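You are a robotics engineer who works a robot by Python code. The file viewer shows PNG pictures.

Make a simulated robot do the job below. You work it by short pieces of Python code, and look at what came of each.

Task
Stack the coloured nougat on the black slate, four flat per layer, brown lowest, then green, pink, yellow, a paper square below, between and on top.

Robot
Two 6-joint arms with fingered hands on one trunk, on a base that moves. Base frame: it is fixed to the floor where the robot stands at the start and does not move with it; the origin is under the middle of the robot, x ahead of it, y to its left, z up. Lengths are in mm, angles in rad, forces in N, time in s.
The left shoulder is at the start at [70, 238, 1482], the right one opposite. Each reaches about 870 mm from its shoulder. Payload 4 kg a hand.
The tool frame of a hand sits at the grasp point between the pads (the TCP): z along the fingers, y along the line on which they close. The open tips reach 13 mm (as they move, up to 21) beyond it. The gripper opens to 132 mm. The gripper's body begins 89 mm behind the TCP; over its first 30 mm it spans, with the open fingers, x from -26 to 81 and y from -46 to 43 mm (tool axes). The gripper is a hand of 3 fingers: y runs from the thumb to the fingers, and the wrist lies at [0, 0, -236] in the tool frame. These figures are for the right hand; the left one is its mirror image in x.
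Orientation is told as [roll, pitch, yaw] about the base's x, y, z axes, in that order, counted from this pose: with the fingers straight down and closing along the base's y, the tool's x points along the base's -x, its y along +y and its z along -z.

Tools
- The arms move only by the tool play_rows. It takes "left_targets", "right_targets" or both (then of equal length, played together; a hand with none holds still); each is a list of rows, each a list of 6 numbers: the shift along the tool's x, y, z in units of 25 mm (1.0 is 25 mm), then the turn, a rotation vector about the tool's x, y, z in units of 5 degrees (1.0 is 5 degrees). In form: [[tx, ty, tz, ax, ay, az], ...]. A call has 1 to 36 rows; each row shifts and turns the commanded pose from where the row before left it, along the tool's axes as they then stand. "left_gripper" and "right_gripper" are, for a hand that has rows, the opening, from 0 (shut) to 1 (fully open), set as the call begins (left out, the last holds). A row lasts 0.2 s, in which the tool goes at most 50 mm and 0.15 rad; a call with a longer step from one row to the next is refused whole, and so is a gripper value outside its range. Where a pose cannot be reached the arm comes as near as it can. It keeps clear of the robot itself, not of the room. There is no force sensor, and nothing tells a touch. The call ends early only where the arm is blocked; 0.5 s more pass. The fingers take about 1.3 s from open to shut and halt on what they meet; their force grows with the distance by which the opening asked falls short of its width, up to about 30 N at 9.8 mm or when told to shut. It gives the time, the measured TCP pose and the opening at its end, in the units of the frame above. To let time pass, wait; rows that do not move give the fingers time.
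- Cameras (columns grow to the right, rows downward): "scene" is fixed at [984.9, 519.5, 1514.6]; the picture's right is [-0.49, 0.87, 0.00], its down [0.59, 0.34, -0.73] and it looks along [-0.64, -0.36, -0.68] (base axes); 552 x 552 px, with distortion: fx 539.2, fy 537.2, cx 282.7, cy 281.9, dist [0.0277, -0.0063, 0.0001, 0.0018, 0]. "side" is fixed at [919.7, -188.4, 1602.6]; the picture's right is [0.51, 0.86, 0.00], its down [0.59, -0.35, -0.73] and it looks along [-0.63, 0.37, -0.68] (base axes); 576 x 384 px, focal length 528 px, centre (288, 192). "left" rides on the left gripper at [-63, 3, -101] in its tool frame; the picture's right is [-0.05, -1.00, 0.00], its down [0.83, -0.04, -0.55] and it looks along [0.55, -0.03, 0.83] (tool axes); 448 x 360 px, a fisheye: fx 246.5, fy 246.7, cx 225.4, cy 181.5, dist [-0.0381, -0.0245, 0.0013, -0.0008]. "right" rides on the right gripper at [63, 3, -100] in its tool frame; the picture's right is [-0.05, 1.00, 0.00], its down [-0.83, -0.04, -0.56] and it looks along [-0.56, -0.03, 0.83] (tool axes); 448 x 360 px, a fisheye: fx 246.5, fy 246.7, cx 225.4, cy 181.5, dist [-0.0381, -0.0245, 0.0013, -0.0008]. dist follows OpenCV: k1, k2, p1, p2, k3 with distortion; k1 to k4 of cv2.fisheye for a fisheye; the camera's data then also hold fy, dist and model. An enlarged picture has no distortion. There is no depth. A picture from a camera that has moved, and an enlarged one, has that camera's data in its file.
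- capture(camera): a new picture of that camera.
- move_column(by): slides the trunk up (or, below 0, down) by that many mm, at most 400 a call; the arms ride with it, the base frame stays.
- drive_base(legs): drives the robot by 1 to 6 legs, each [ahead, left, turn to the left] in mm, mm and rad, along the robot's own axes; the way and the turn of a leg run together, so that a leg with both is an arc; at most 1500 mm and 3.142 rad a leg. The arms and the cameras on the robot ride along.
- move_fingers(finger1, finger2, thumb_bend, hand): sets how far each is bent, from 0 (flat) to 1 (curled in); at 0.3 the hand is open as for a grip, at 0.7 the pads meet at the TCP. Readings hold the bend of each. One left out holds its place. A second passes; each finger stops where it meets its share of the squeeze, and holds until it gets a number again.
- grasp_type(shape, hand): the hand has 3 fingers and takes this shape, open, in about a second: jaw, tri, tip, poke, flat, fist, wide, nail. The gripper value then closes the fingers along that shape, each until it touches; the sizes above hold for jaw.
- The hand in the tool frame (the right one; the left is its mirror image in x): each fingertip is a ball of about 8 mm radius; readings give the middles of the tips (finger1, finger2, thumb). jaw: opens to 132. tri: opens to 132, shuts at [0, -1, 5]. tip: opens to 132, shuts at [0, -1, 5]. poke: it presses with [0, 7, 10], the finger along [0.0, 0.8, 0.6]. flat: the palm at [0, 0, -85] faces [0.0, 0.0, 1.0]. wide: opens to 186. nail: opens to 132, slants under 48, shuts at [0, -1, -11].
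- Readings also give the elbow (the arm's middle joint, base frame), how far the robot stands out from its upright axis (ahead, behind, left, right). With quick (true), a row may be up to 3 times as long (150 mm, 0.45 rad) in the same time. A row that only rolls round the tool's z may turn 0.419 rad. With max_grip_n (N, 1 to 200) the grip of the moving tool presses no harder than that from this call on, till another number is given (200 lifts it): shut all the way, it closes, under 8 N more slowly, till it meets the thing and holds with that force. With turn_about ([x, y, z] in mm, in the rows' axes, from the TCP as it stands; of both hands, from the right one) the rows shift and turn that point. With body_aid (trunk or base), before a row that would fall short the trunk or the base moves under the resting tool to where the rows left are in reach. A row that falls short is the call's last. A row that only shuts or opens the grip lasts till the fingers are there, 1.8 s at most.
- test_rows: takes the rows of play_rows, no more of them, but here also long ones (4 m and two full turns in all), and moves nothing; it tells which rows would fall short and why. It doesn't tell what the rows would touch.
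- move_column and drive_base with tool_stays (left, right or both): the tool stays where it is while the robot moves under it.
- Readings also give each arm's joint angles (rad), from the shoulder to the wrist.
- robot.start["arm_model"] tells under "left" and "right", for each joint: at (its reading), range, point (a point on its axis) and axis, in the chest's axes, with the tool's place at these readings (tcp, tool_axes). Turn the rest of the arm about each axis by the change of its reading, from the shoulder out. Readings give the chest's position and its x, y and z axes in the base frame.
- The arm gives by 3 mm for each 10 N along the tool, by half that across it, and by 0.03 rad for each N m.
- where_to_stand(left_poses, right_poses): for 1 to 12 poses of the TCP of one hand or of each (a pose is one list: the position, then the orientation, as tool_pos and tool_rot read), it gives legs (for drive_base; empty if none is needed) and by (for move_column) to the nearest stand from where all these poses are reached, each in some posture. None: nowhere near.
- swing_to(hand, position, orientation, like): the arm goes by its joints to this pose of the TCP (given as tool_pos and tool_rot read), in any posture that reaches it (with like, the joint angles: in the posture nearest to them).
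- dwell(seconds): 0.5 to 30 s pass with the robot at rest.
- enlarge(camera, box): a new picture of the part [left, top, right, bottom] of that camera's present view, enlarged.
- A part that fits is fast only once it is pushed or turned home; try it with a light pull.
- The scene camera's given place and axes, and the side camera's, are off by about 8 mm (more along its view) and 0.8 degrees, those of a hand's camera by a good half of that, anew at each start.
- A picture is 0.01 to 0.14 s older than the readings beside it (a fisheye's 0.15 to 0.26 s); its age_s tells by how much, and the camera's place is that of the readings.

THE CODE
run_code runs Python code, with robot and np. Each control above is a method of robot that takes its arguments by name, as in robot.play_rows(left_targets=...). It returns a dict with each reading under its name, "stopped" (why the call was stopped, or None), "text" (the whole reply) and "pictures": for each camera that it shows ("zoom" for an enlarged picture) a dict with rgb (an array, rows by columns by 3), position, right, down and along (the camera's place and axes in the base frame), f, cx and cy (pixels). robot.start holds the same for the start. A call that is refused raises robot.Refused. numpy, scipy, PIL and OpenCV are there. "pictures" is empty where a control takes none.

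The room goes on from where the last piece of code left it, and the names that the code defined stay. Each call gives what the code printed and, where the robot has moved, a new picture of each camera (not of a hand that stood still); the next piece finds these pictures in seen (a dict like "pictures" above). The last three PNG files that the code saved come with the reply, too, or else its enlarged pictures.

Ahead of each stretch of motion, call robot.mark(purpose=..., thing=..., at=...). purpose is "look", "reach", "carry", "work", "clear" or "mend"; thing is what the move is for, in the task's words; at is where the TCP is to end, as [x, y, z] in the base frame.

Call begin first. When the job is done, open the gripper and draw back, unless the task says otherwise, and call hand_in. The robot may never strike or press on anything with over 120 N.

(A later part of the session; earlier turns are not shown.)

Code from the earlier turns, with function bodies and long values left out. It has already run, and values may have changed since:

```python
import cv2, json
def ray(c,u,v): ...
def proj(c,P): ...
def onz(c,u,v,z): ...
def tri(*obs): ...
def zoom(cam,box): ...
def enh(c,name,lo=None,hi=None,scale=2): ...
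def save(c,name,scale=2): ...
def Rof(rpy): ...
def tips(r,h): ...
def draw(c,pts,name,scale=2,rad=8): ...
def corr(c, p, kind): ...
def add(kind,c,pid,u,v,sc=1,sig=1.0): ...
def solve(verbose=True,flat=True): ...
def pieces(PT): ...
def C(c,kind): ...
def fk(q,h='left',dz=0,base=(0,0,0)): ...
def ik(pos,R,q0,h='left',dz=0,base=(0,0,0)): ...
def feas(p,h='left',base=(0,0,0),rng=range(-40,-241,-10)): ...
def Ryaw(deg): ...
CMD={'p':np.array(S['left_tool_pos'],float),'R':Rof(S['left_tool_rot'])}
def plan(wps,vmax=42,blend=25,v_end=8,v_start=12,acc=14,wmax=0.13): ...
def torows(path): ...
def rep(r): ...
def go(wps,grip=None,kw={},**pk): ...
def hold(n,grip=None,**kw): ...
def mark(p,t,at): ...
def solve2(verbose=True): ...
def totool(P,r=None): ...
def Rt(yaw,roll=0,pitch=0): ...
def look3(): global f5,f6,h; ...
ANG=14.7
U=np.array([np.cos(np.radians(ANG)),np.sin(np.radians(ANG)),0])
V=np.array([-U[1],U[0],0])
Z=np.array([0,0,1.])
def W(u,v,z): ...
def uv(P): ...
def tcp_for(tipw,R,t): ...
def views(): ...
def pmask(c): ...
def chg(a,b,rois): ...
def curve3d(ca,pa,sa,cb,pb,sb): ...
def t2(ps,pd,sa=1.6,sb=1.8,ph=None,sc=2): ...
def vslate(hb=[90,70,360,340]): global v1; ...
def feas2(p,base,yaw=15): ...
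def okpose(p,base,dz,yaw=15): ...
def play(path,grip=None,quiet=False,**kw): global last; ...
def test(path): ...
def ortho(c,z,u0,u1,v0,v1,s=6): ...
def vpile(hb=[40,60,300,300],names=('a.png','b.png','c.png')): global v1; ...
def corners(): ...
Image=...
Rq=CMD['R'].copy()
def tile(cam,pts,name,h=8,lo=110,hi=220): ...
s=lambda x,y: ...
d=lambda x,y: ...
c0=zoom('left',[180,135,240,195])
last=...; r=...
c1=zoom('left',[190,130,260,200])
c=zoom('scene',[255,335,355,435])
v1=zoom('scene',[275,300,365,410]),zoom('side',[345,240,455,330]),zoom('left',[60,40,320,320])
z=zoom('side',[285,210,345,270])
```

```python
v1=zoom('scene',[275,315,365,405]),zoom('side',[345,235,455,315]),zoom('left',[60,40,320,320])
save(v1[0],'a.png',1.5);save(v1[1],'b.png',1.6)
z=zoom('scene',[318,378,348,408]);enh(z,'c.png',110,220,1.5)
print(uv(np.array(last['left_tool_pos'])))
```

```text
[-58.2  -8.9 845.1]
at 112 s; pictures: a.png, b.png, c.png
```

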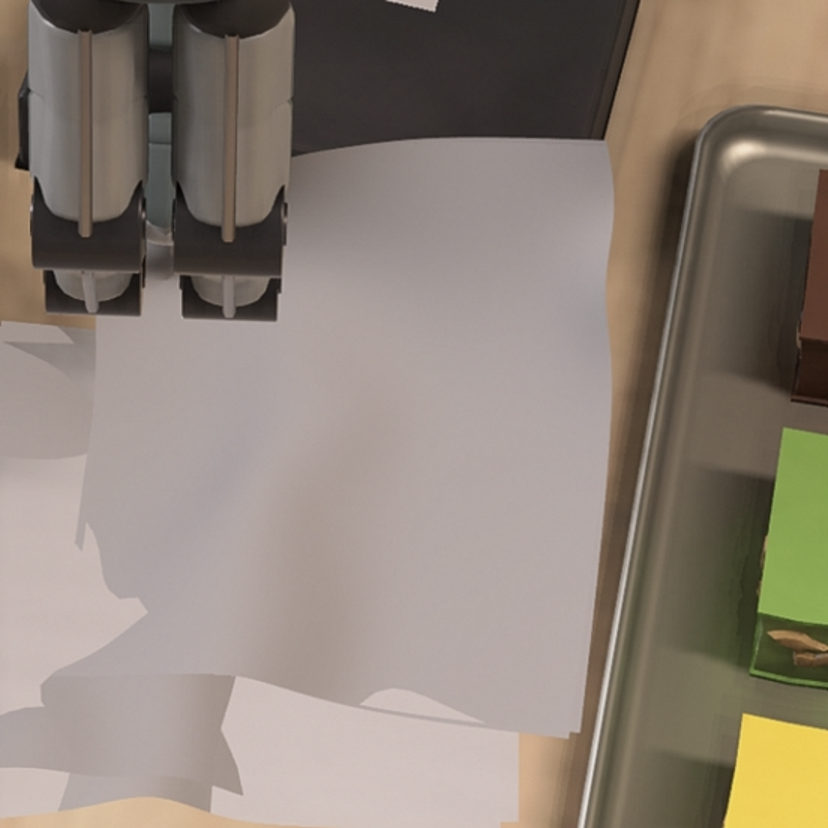

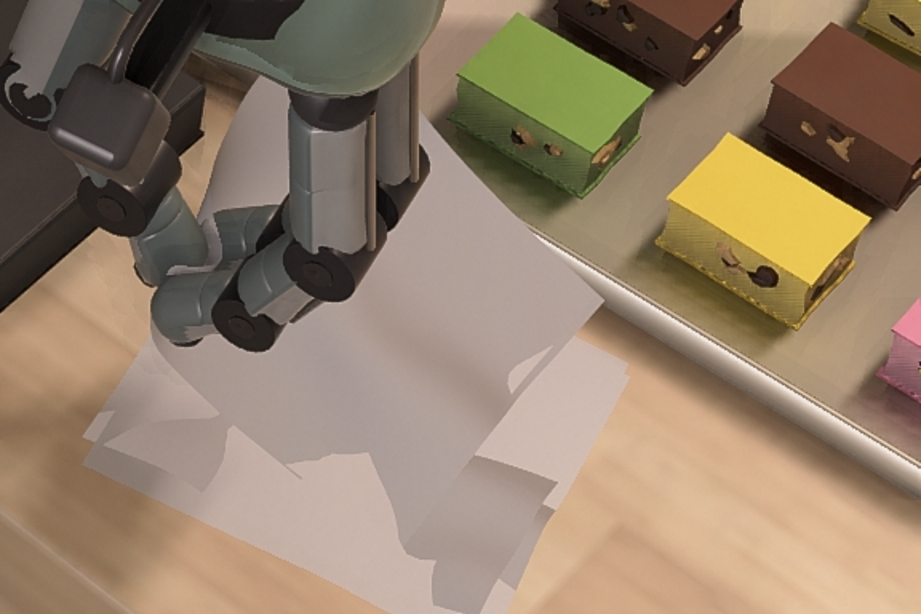

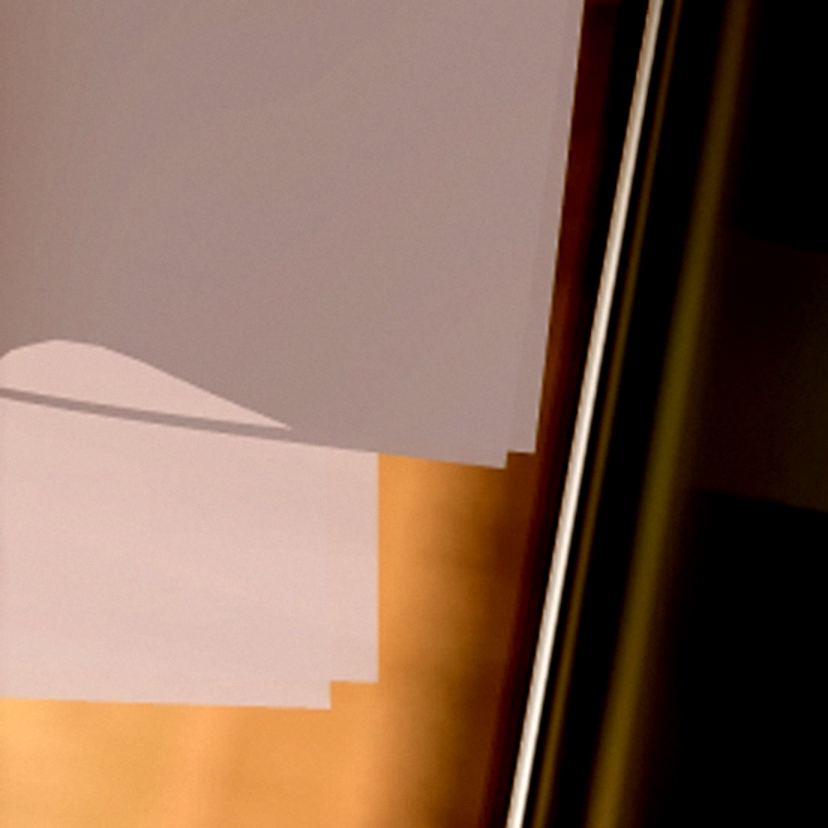

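```python
zs=zoom('scene',[329,386,345,402]);zd=zoom('side',[406,266,430,282])
enh(zs,'a.png',110,220,1.5);enh(zd,'b.png',110,220,1.6)
zl=zoom('left',[215,235,255,275]);enh(zl,'c.png',60,220,1.8)
print(zs['f'],zd['f'],zl['f'])
```

```text
8444.1 8440.3 1671.2
at 112 s; pictures: a.png, b.png, c.png
```

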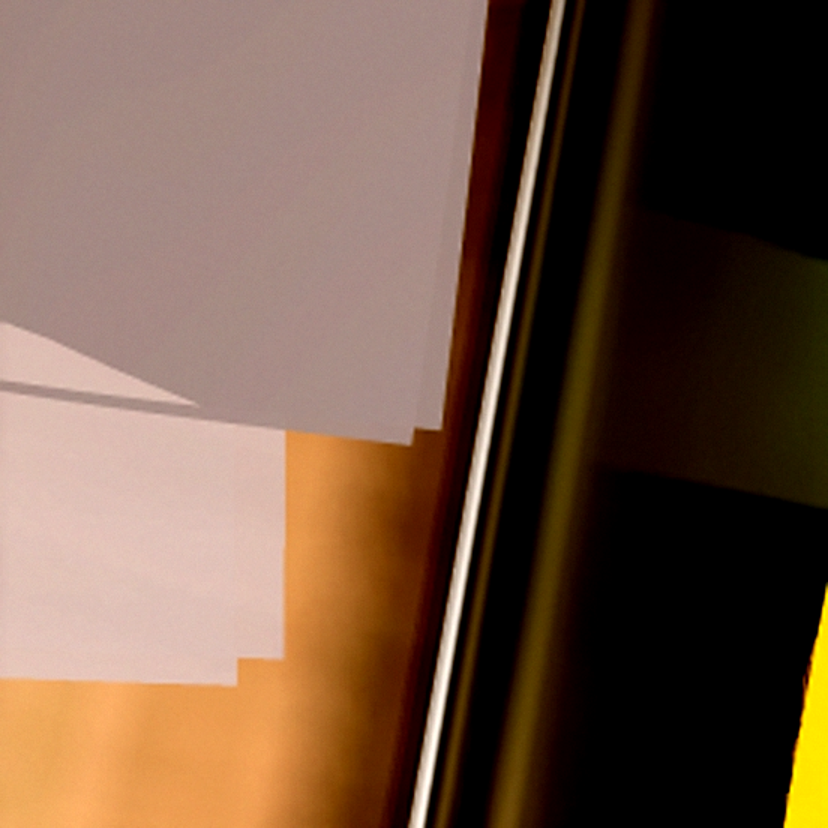

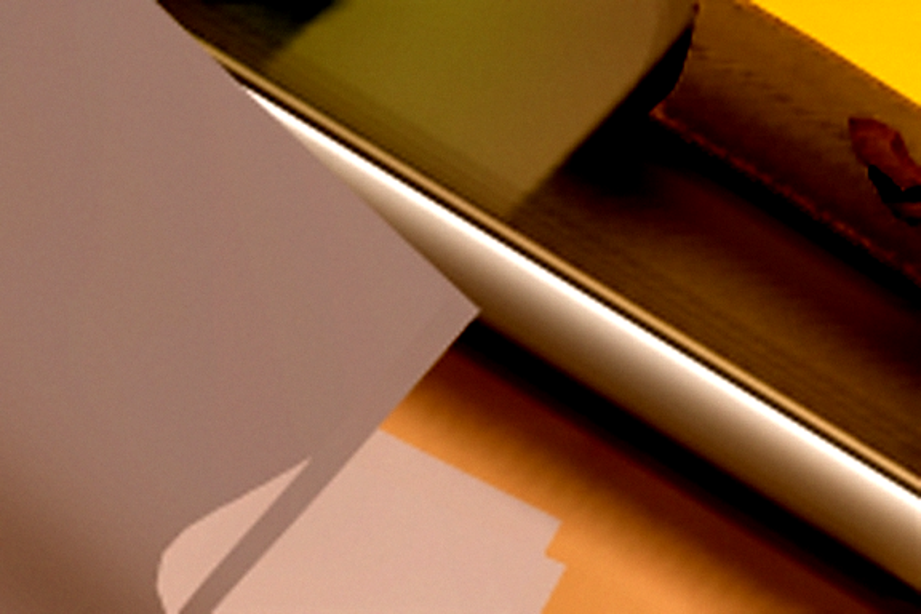

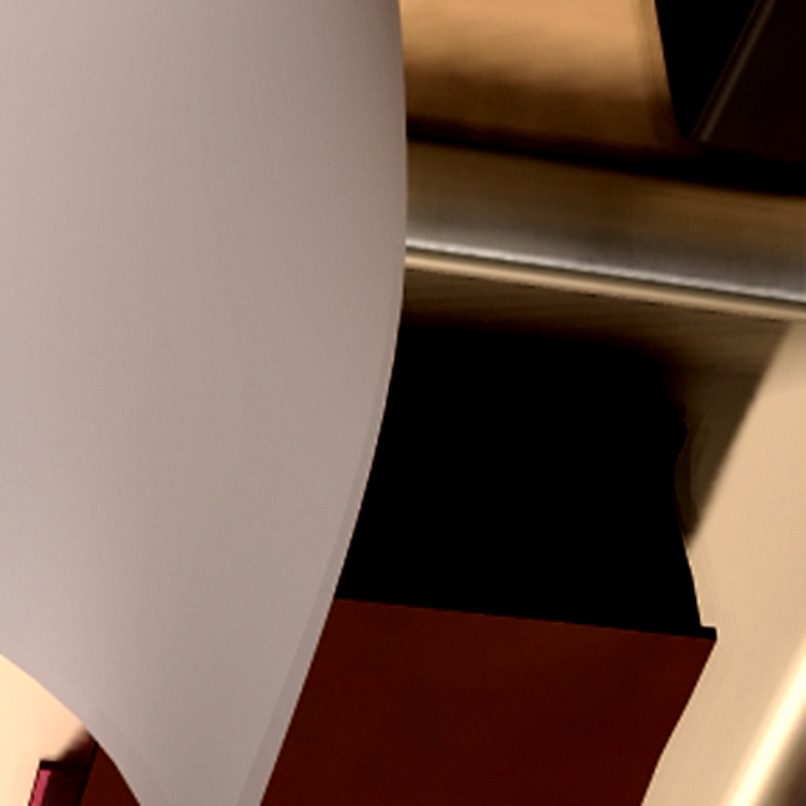

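```python
def tz(ps,pd,sa=1.5,sb=1.6):
    P,e=tri((C(zs,'scene'),ps[0]/sa,ps[1]/sa),(C(zd,'side'),pd[0]/sb,pd[1]/sb));print(np.round(uv(P),2).tolist(),np.round(e,1));return P
np.set_printoptions(precision=2,suppress=True)
A=tz((412,444),(480,312));B=tz((442,430),(452,287));print([(B-A)@U,(B-A)@V,(B-A)[2]])
A=tz((237,685),(566,567));B=tz((284,658),(560,522));print([(B-A)@U,(B-A)@V,(B-A)[2]])
g=zd['rgb'].astype(float).mean(2); g=cv2.GaussianBlur(g,(0,0),1.2)
sub=g[120:260,210:330]; m=np.median(g[150:200,200:250])
Image.fromarray((np.clip((sub-m+6)/12,0,1)*255).astype(np.uint8)).resize((720,840),Image.BICUBIC).save('a.png')
```

```text
[4.32, 75.13, 810.54] [0.2 0.2]
[1.24, 76.74, 808.82] [0.1 0.1]
[np.float64(-3.083427356859116), np.float64(1.6023837414278579), np.float64(-1.7175534408385147)]
[19.16, 67.06, 801.51] [0.1 0.1]
[16.76, 69.65, 802.14] [0.1 0.1]
[np.float64(-2.398742811459514), np.float64(2.588328059458716), np.float64(0.6288237015216964)]
at 112 s; pictures: a.png
```

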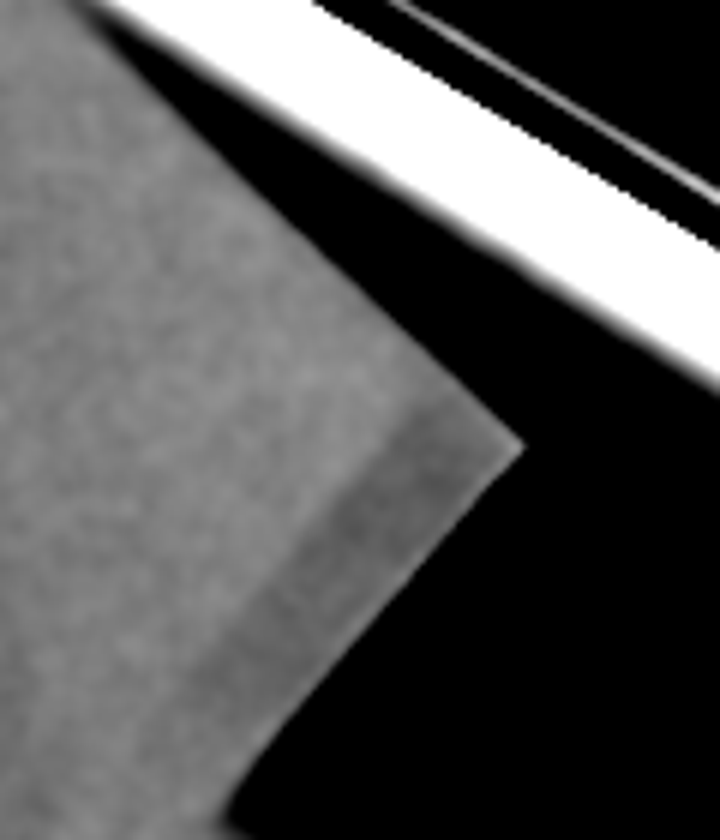

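```python
np.set_printoptions(precision=1,suppress=True)
t2((43,690),(405,550),1.5,1.6)
Y0=ANG+12-90
PIN=np.array([6,0,3.5])
print(uv(CMD['p']+CMD['R']@PIN))
Rr=Rt(Y0-183.5)
tg=tcp_for(W(-42,32,874),Rr,PIN)
path=plan([(W(-56,-5,872),Rt(Y0-15)),(W(-45,15,880),Rt(Y0-100)),(tg,Rr)],vmax=25,blend=15,v_start=6,v_end=6,wmax=0.14)
print(len(path),test(path))
```

```text
[ 11.5 -13.3 803.5] [np.float64(0.7), np.float64(0.7)]
[-61.2  -2.1 842.5]
25 every row is in reach
left fingertips at the last pose, as now bent (base frame): [[476.0, 294.0, 874.0], [485.0, 272.0, 874.0], [489.0, 287.0, 876.0]]
at 112 s; pictures: scene, side
```

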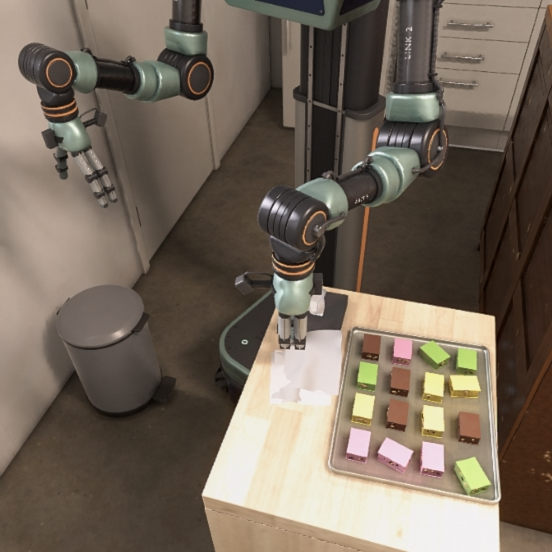

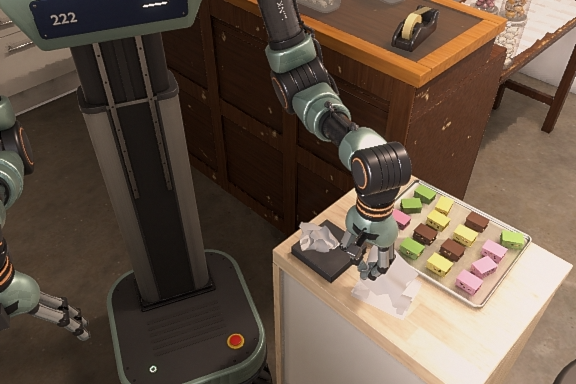

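```python
tg=W(-52,2,890)
mark('mend','paper square',tg)
r=go([(W(-58,-7,865),Rq),(tg,Rt(Y0-20))],vmax=16,blend=12,v_start=6,v_end=6)
v1=zoom('scene',[250,310,360,420]),zoom('side',[345,235,455,315]),zoom('left',[100,70,300,290])
save(v1[0],'a.png',1.5);save(v1[1],'b.png',1.6);save(v1[2],'c.png',1.9)
```

```text
t 113.3 stop None pos [484.1, 249.9, 890.0] err [-1.6  1.2  0. ] roterr [0.0, -0.001, 0.001] w 0.3 tips [[-12.0, 3.8, 3.9], [12.4, 5.7, 3.8], [-0.1, -5.0, 2.3]] bend [0.72, 0.71, 0.71] chest 1354.9
at 114 s; pictures: scene, left, side, a.png, b.png, c.png
```

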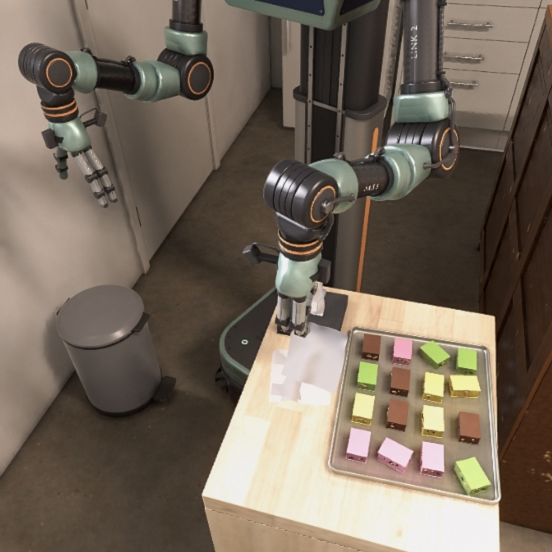

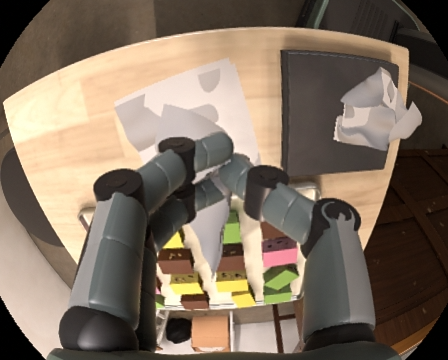

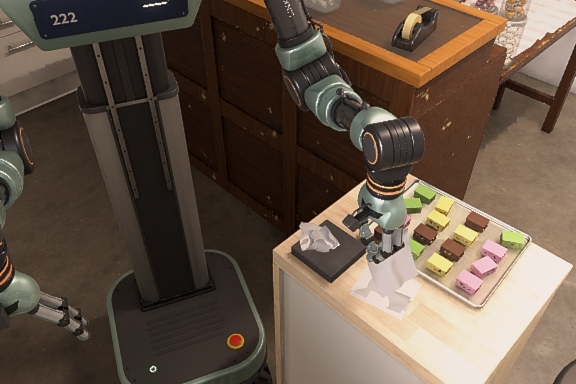

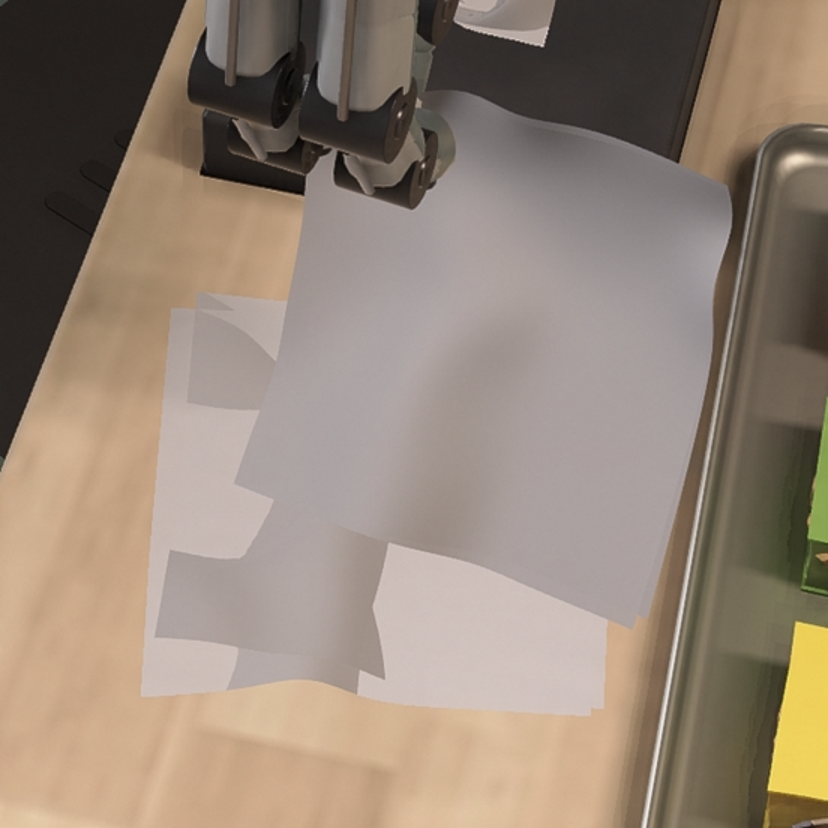

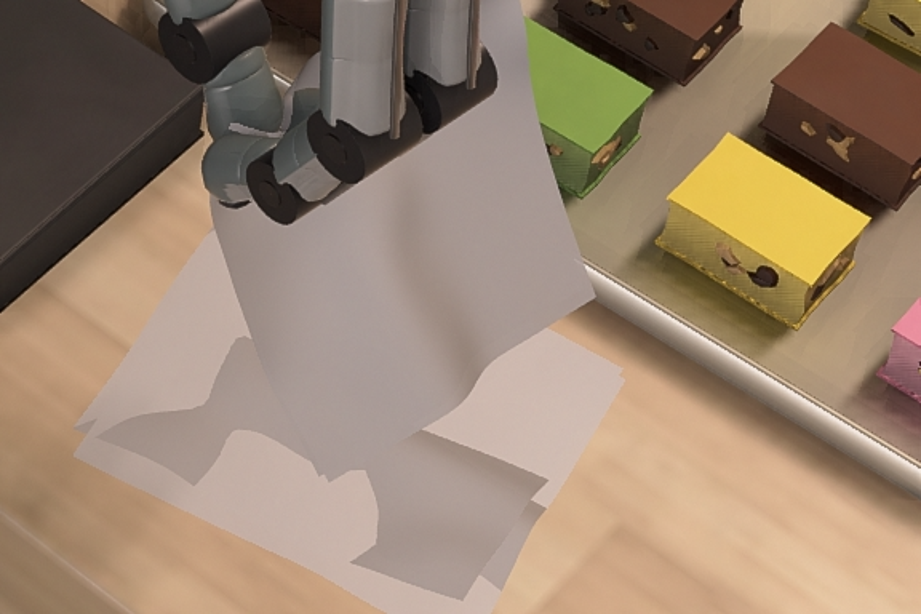

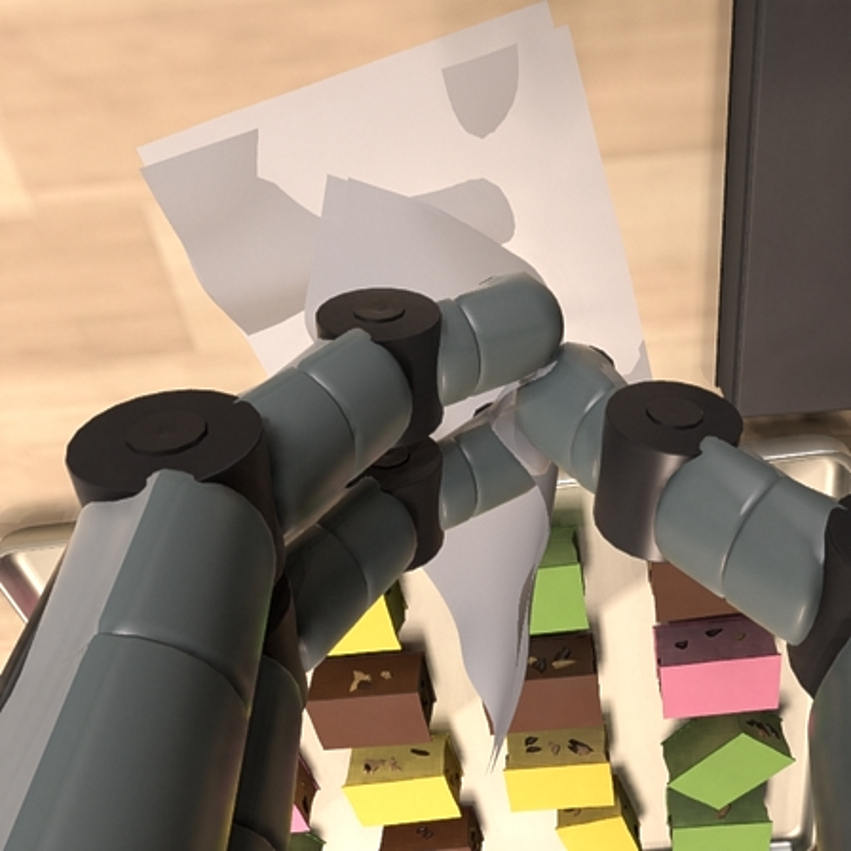

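```python
print(uv(CMD['p']+CMD['R']@PIN))
A=t2((632,628),(596,298),1.5,1.6); B=t2((235,483),(328,482),1.5,1.6,(328,175),1.9); t2((728,187),None,1.5,1.6,(492,765),1.9)
def dbl(Pw,nm,h=13):
    # enlarged views round a world point in both fixed cameras
    out=[]
    for cam in ('scene','side'):
        q=proj(C(seen[cam],cam),np.array([Pw]))[0];x,y=int(q[0]),int(q[1])
        w=h if cam=='scene' else int(h*1.5)
        out.append(zoom(cam,[x-w,y-h,x+w,y+h]))
    ims=[]
    for z in out:
        g=np.clip((z['rgb'].astype(float)-110)/110,0,1)*255;ims.append(g.astype(np.uint8))
    ims[1]=cv2.resize(ims[1],None,fx=552/384,fy=552/384,interpolation=cv2.INTER_CUBIC)
    Image.fromarray(np.hstack(ims)).save(nm);return out
def tdbl(o,ps,pd):
    P,e=tri((C(o[0],'scene'),ps[0],ps[1]),(C(o[1],'side'),(pd[0]-552)*384/552,pd[1]*384/552));print(np.round(uv(P),2).tolist(),np.round(e,1));return uv(P)
oA=dbl(W(*A),'a.png');oB=dbl(W(*B),'b.png')
z=zoom('left',[165,100,205,140]);enh(z,'c.png',130,230,1.6)
```

```text
[-51.2   7.9 886.5]
[  4.2  70.9 814.4] [np.float64(0.5), np.float64(0.5)]
[ -9.6 -17.1 814.5] [np.float64(0.4), np.float64(0.3), np.float64(0.3)]
[-39.1  76.  900.8] [np.float64(1.3), np.float64(1.3)]
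at 114 s; pictures: a.png, b.png, c.png
```

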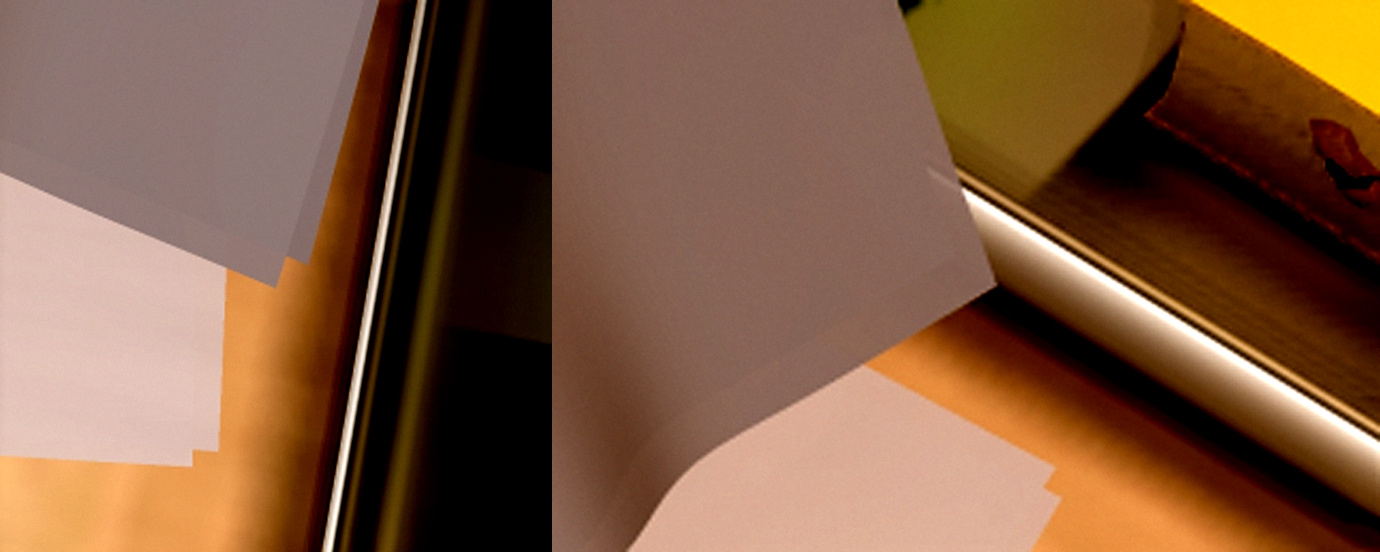

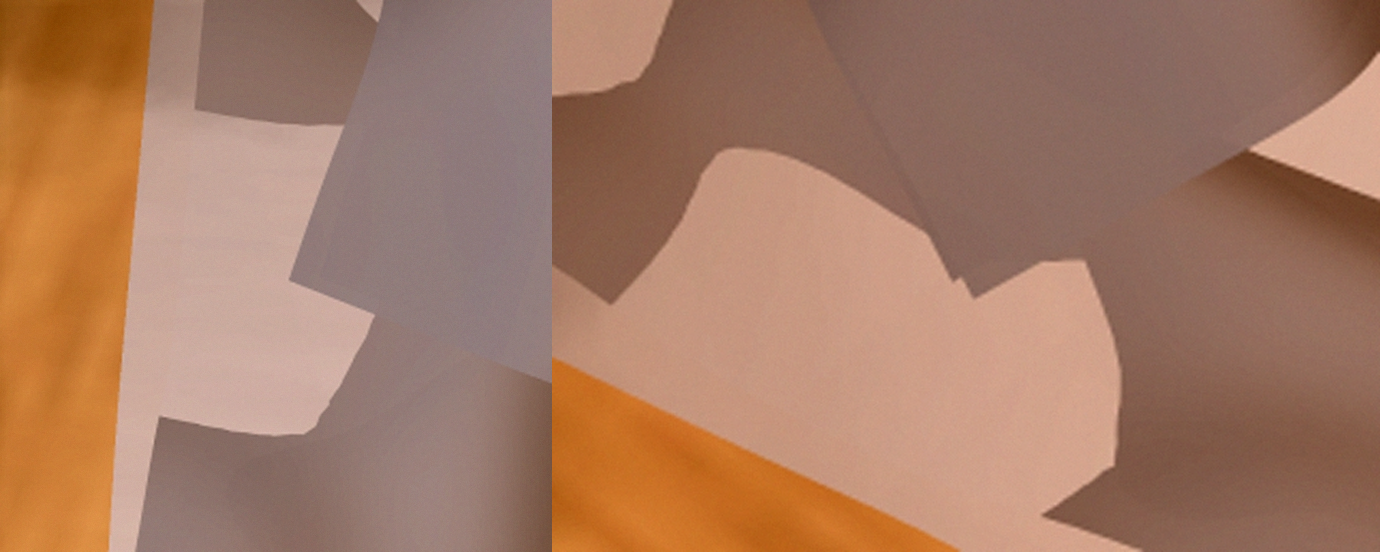

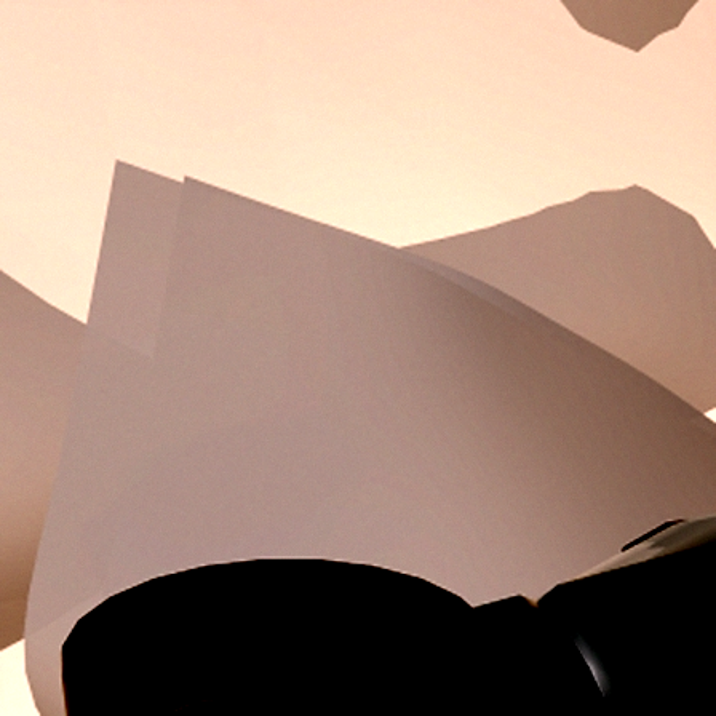

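```python
a1=tdbl(oA,(276,288),(997,287));a2=tdbl(oA,(309,265),(983,250))
b1=tdbl(oB,(289,280),(974,298));b2=tdbl(oB,(322,272),(953,282))
print(a1-a2,b1-b2)
zz=[C(z,'left')]
for ps,pd,ph in (((289,280),(974,298),(117,160)),((322,272),(953,282),(185,177))):
    P,e=tri((C(oB[1],'side'),(pd[0]-552)*384/552,pd[1]*384/552),(zz[0],ph[0]/1.6,ph[1]/1.6));print(np.round(uv(P),2).tolist(),e)
    print(proj(C(oB[0],'scene'),np.array([P])))
```

```text
[5.82, 70.72, 814.91] [0.1 0.1]
[2.55, 73.27, 815.0] [0.2 0.2]
[-10.2, -17.55, 813.35] [0. 0.]
[-13.8, -15.33, 810.38] [0.4 0.4]
[ 3.3 -2.5 -0.1] [ 3.6 -2.2  3. ]
[-9.96, -17.93, 813.89] [np.float64(0.0), np.float64(0.0)]
[[284.4 278.2]]
[-13.32, -15.69, 810.63] [np.float64(0.1), np.float64(0.1)]
[[315.3 276.6]]
at 114 s; pictures: none, as the robot has not moved
```

```python
Rr=Rt(Y0-158)
tg=tcp_for(W(-54,47,899),Rr,PIN)
path=plan([(W(-48,28,902),Rt(Y0-80)),(tg,Rr)],vmax=25,blend=15,v_start=6,v_end=4,wmax=0.13)
print(len(path),test(path))
mark('mend','paper square',tg)
r=play(path)
robot.dwell(seconds=0.5)
v1=zoom('scene',[275,280,385,390]),zoom('side',[305,215,425,295]),zoom('left',[100,30,300,250])
save(v1[0],'a.png',1.5);save(v1[1],'b.png',1.6);save(v1[2],'c.png',1.9)
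```

```text
21 every row is in reach
left fingertips at the last pose, as now bent (base frame): [[456.0, 300.0, 898.0], [473.0, 283.0, 898.0], [471.0, 299.0, 900.0]]
t 118.7 stop None pos [467.5, 294.5, 901.1] err [-0.3 -1.2 -1.4] roterr [-0.002, 0.001, -0.001] w 0.0 tips [[-11.4, 2.1, 1.2], [12.3, 3.6, 1.4], [-0.5, -7.1, 2.4]] bend [0.73, 0.73, 0.71] chest 1355.0
at 120 s; pictures: scene, left, side, a.png, b.png, c.png
```

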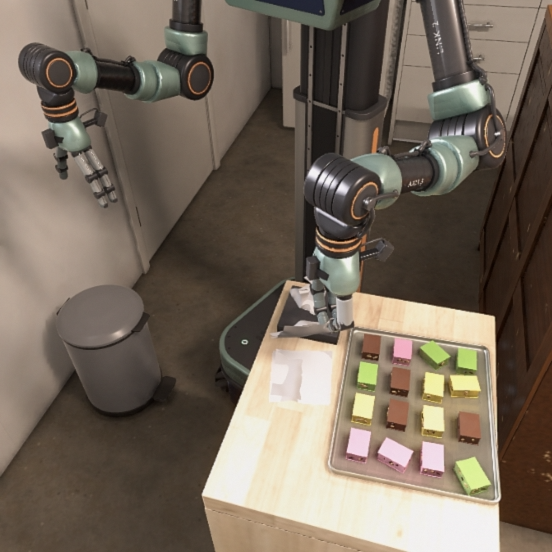

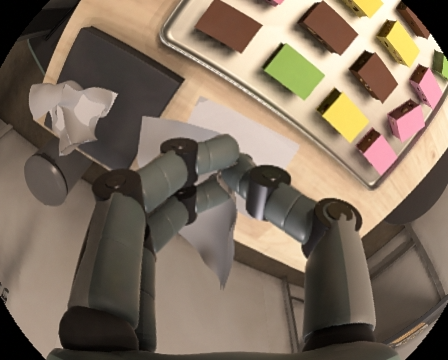

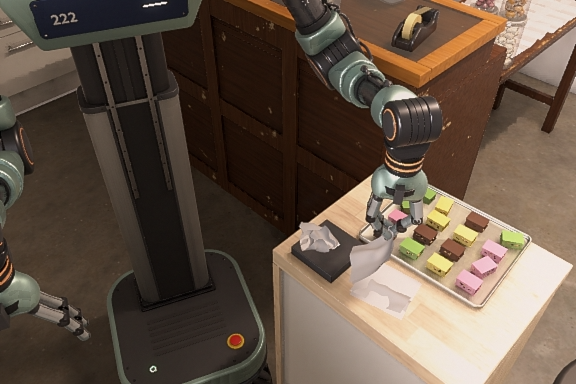

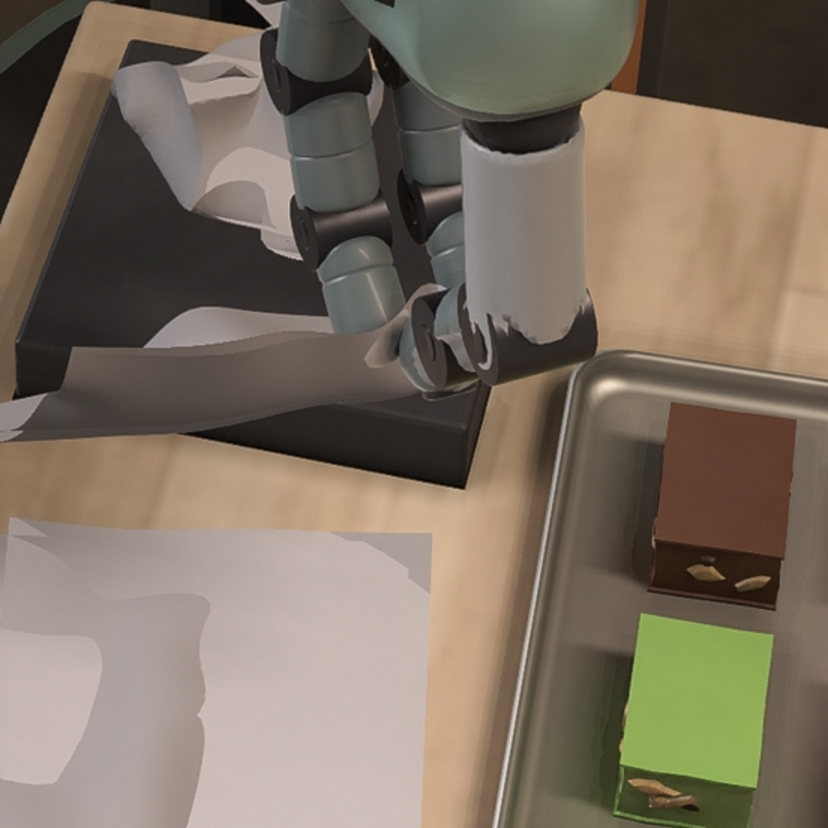

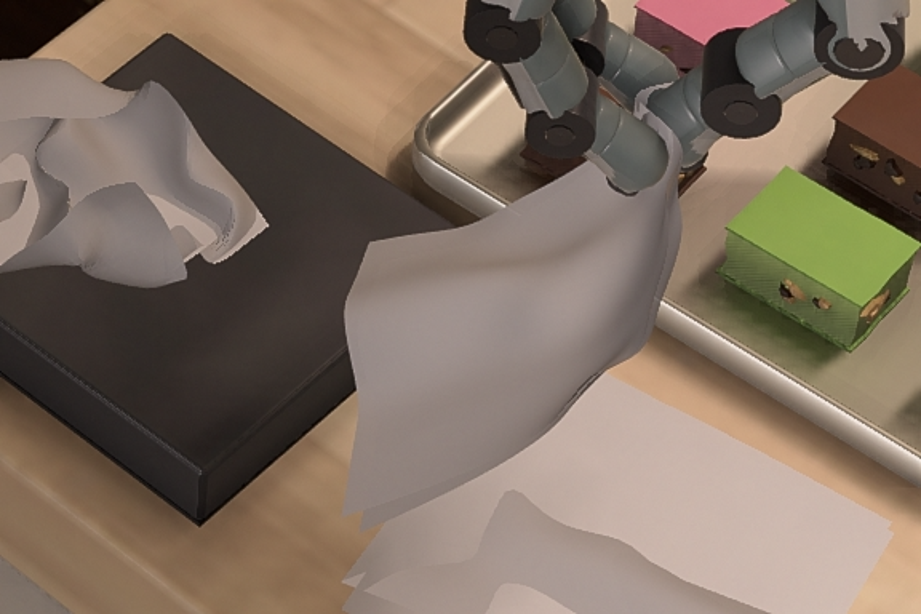

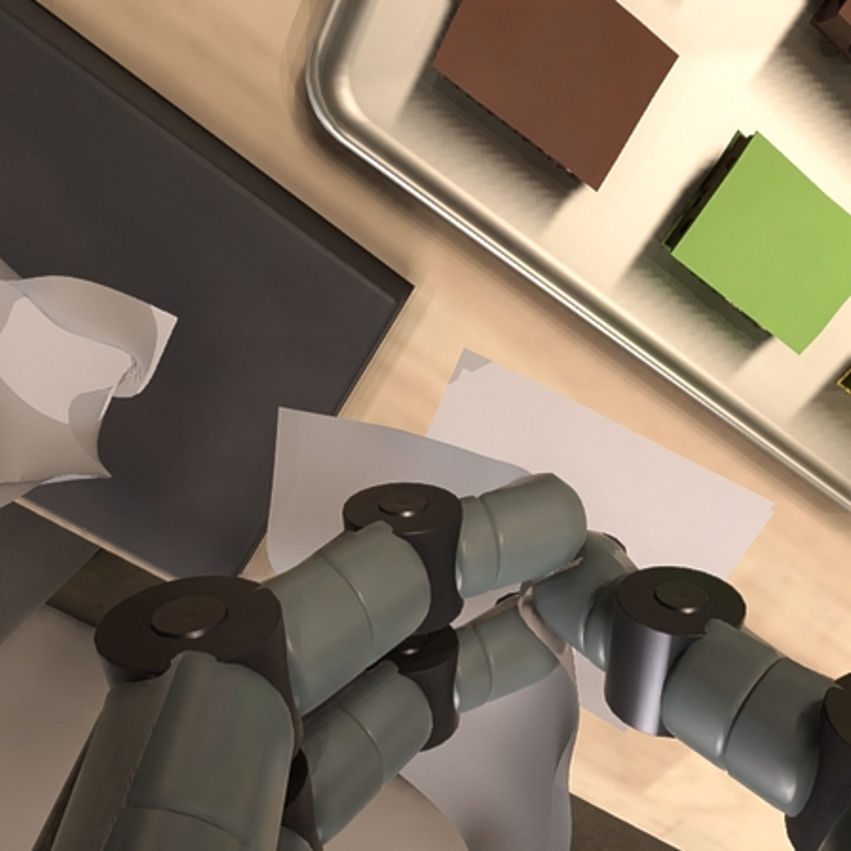

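```python
A=t2(None,(370,242),1.5,1.6,(280,407),1.9)
zd=zoom('side',[343,240,373,260]);enh(zd,'a.png',90,200,1.6)
zd2=zoom('side',[340,270,370,290]);enh(zd2,'b.png',90,210,1.6)
zs=zoom('scene',[262,322,292,352]);enh(zs,'c.png',60,220,1.5)
rr=robot.capture(camera='left');print(rr['text'])
```

```text
[-111.3   22.   837.5] [np.float64(1.4), np.float64(1.4)]
taken
at 120 s; pictures: a.png, b.png, c.png
```

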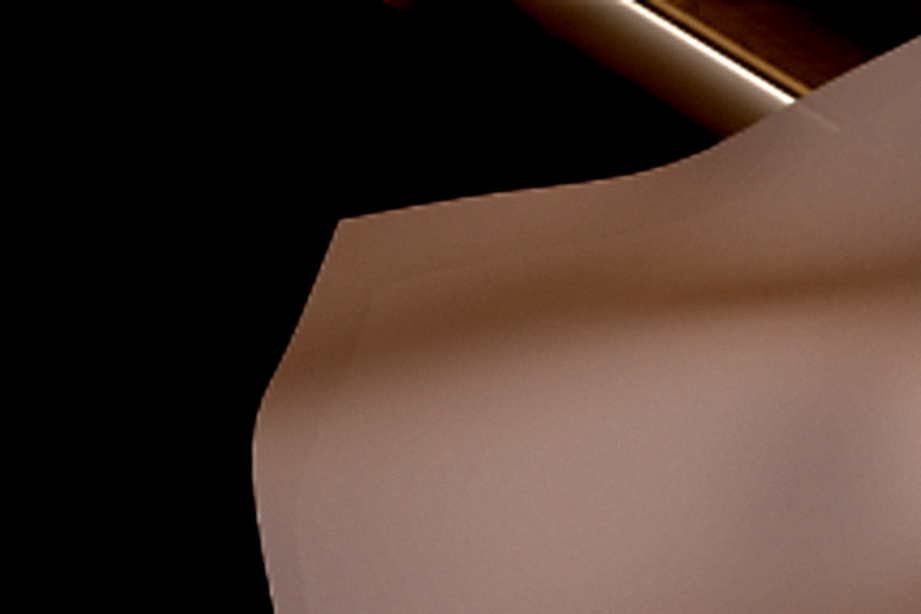

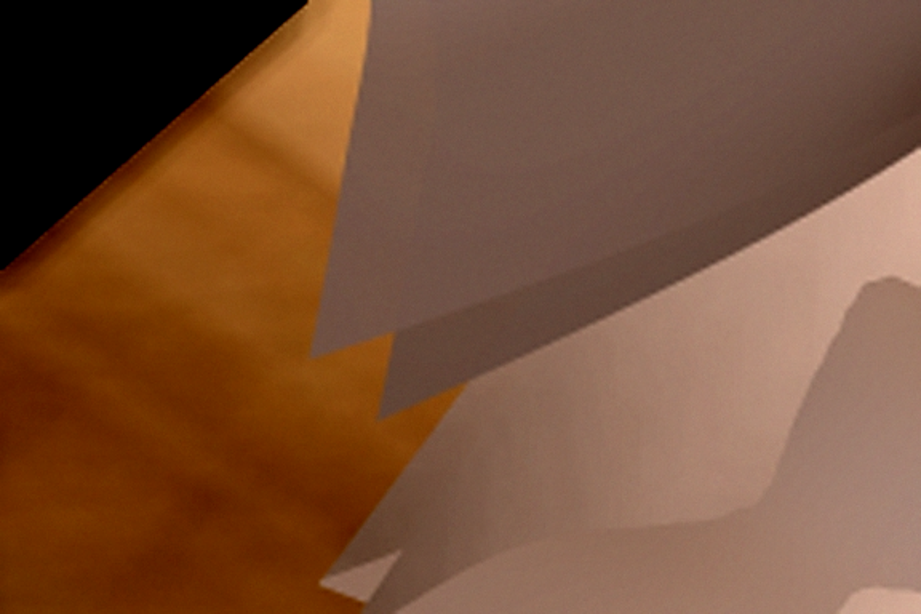

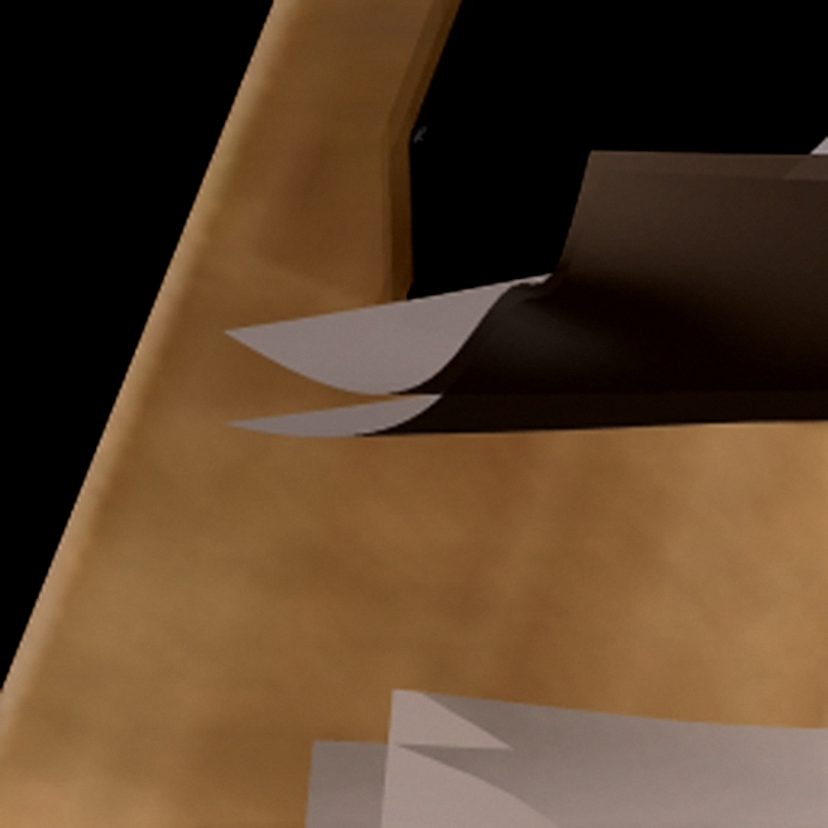

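```python
def t3(*obs):
    P,e=tri(*[(C(c,k),p[0]/s,p[1]/s) for c,k,p,s in obs]);print(np.round(uv(P),1).tolist(),np.round(e,1));return uv(P)
t3((zs,'scene',(224,331),1.5),(zd2,'side',(311,358),1.6));t3((zs,'scene',(226,425),1.5),(zd2,'side',(380,420),1.6))
zl=zoom('left',[125,100,165,140]);enh(zl,'a.png',70,190,1.8)
zl2=zoom('left',[205,150,255,205]);enh(zl2,'b.png',30,220,1.8)
zs2=zoom('scene',[310,305,345,340]);enh(zs2,'c.png',30,220,1.5)
print('slate base corner');t2((466,489),None,1.5,1.6,(414,288),1.9);t2((12,398),(200,526),1.5,1.6)
```

```text
[-62.2, -51.5, 843.8] [0. 0.]
[-56.9, -49.9, 840.2] [0. 0.]
slate base corner
[-99.5  54.8 804.5] [np.float64(0.2), np.float64(0.2)]
[-101.8  -51.2  802.2] [np.float64(0.1), np.float64(0.1)]
at 120 s; pictures: a.png, b.png, c.png
```

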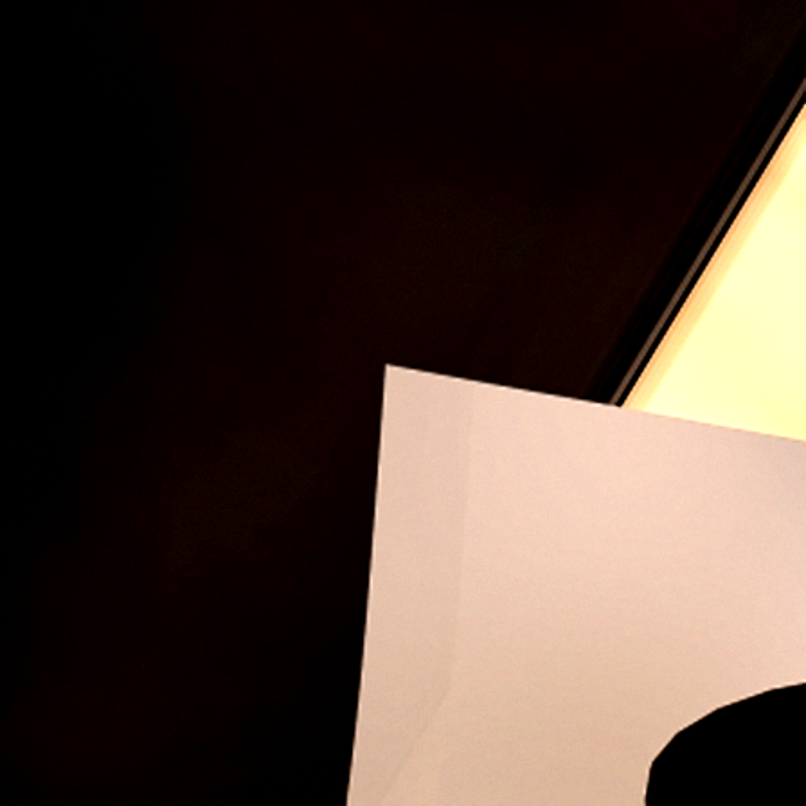

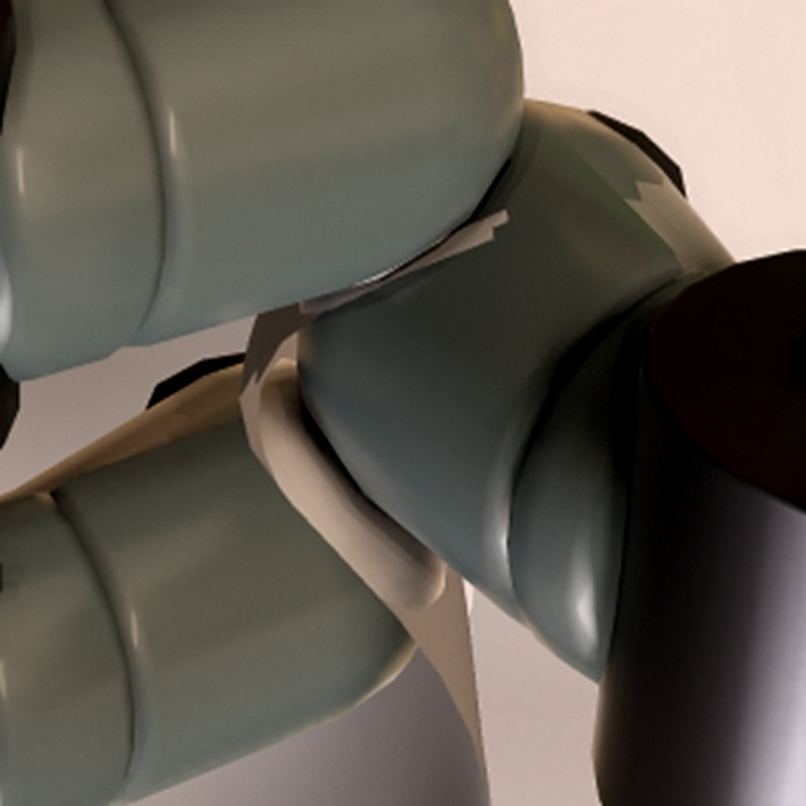

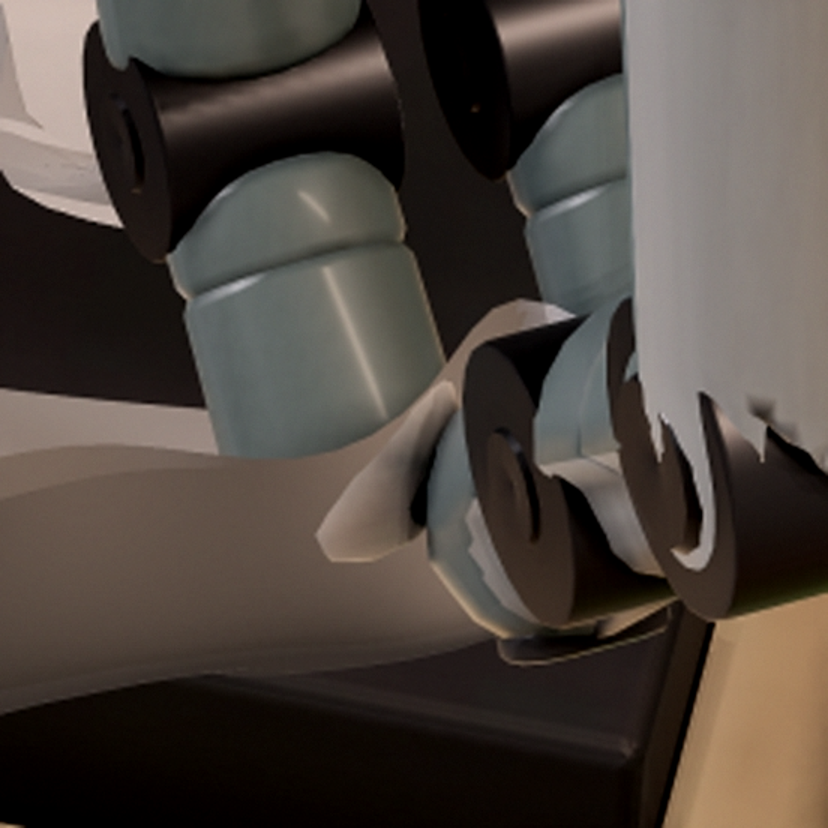

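```python
curve3d(C(v1[2],'left'),[(280,407),(276,450),(271,500),(268,540),(275,575)],1.9,C(v1[1],'side'),[(370,242),(358,272),(347,300),(345,320),(350,360),(357,400),(352,450),(343,515)],1.6)
print('scene/side')
curve3d(C(v1[0],'scene'),[(70,393),(40,400),(0,403)],1.5,C(v1[1],'side'),[(370,242),(358,272),(347,300),(345,320),(350,360),(357,400),(352,450),(343,515)],1.6)
curve3d(C(v1[0],'scene'),[(145,347),(170,320),(200,308),(260,312),(330,318)],1.5,C(v1[1],'side'),[(370,242),(358,272),(347,300),(345,320),(350,360),(357,400),(352,450),(343,515)],1.6)
print('right edge')
curve3d(C(v1[2],'left'),[(340,417),(430,437),(480,453),(525,470)],1.9,C(v1[1],'side'),[(370,242),(420,233),(465,226),(500,208),(540,187),(585,160)],1.6)
```

```text
(280, 407) [345.8 311.5] [-111.7   13.7  818.7] 0.0
(276, 450) [345.4 316.2] [-107.     6.9  826.6] 0.0
(271, 500) [345.1 320.8] [-101.7   -0.8  835.9] 0.0
(268, 540) [345.7 325.5] [-97.4  -6.7 843. ] 0.0
(275, 575) [348.1 345.2] [-91.8 -12.8 845.7] 0.0
scene/side
(70, 393) [352.9 441.5] [-75.6 -29.6 838.6] 0.0
(40, 400) [350.2 463.3] [-71.8 -35.3 839. ] 0.1
(0, 403) [346.8 487.6] [-66.8 -42.8 841.3] 0.1
(145, 347) [351.  365.8] [-88.1 -16.  843.9] 0.0
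(170, 320) [346.5 332. ] [-93.5 -11.7 848.1] 0.0
(200, 308) [346.3 307.3] [-98.2  -6.1 848.5] 0.0
(260, 312) [355.4 278.7] [-104.9    5.8  843.5] 0.0
(330, 318) [368.6 245.5] [-112.    20.2  838.1] 0.0
right edge
(340, 417) [447.2 228.8] [-97.9  32.3 845.9] 0.0
(430, 437) [545.1 183.9] [-81.7  46.9 863.5] 0.0
(480, 453) [585. 160.] [-74.4  52.9 872.7] 1.0
(525, 470) [585. 160.] [-69.9  53.7 874.7] 5.3
at 120 s; pictures: none, as the robot has not moved
```

```python
tg=CMD['p']+8.5*U+13*V-12.5*Z
mark('mend','paper square',tg)
r=go([(tg,Rr)],vmax=8,v_start=4,v_end=3)
robot.dwell(seconds=0.5)
zl=zoom('left',[120,85,180,145]);enh(zl,'a.png',20,200,1.9)
zd=zoom('side',[340,238,385,268]);enh(zd,'b.png',20,200,1.6)
zs=zoom('scene',[300,305,350,355]);enh(zs,'c.png',20,220,1.5)
```

```text
t 120.6 stop None pos [471.0, 311.1, 890.4] err [-1.8  0.7  0.4] roterr [-0.002, 0.002, 0.003] w 0.0 tips [[-11.4, 2.1, 1.2], [12.3, 3.6, 1.4], [-0.5, -7.1, 2.4]] bend [0.73, 0.73, 0.71] chest 1355.0
at 121 s; pictures: scene, left, side, a.png, b.png, c.png
```

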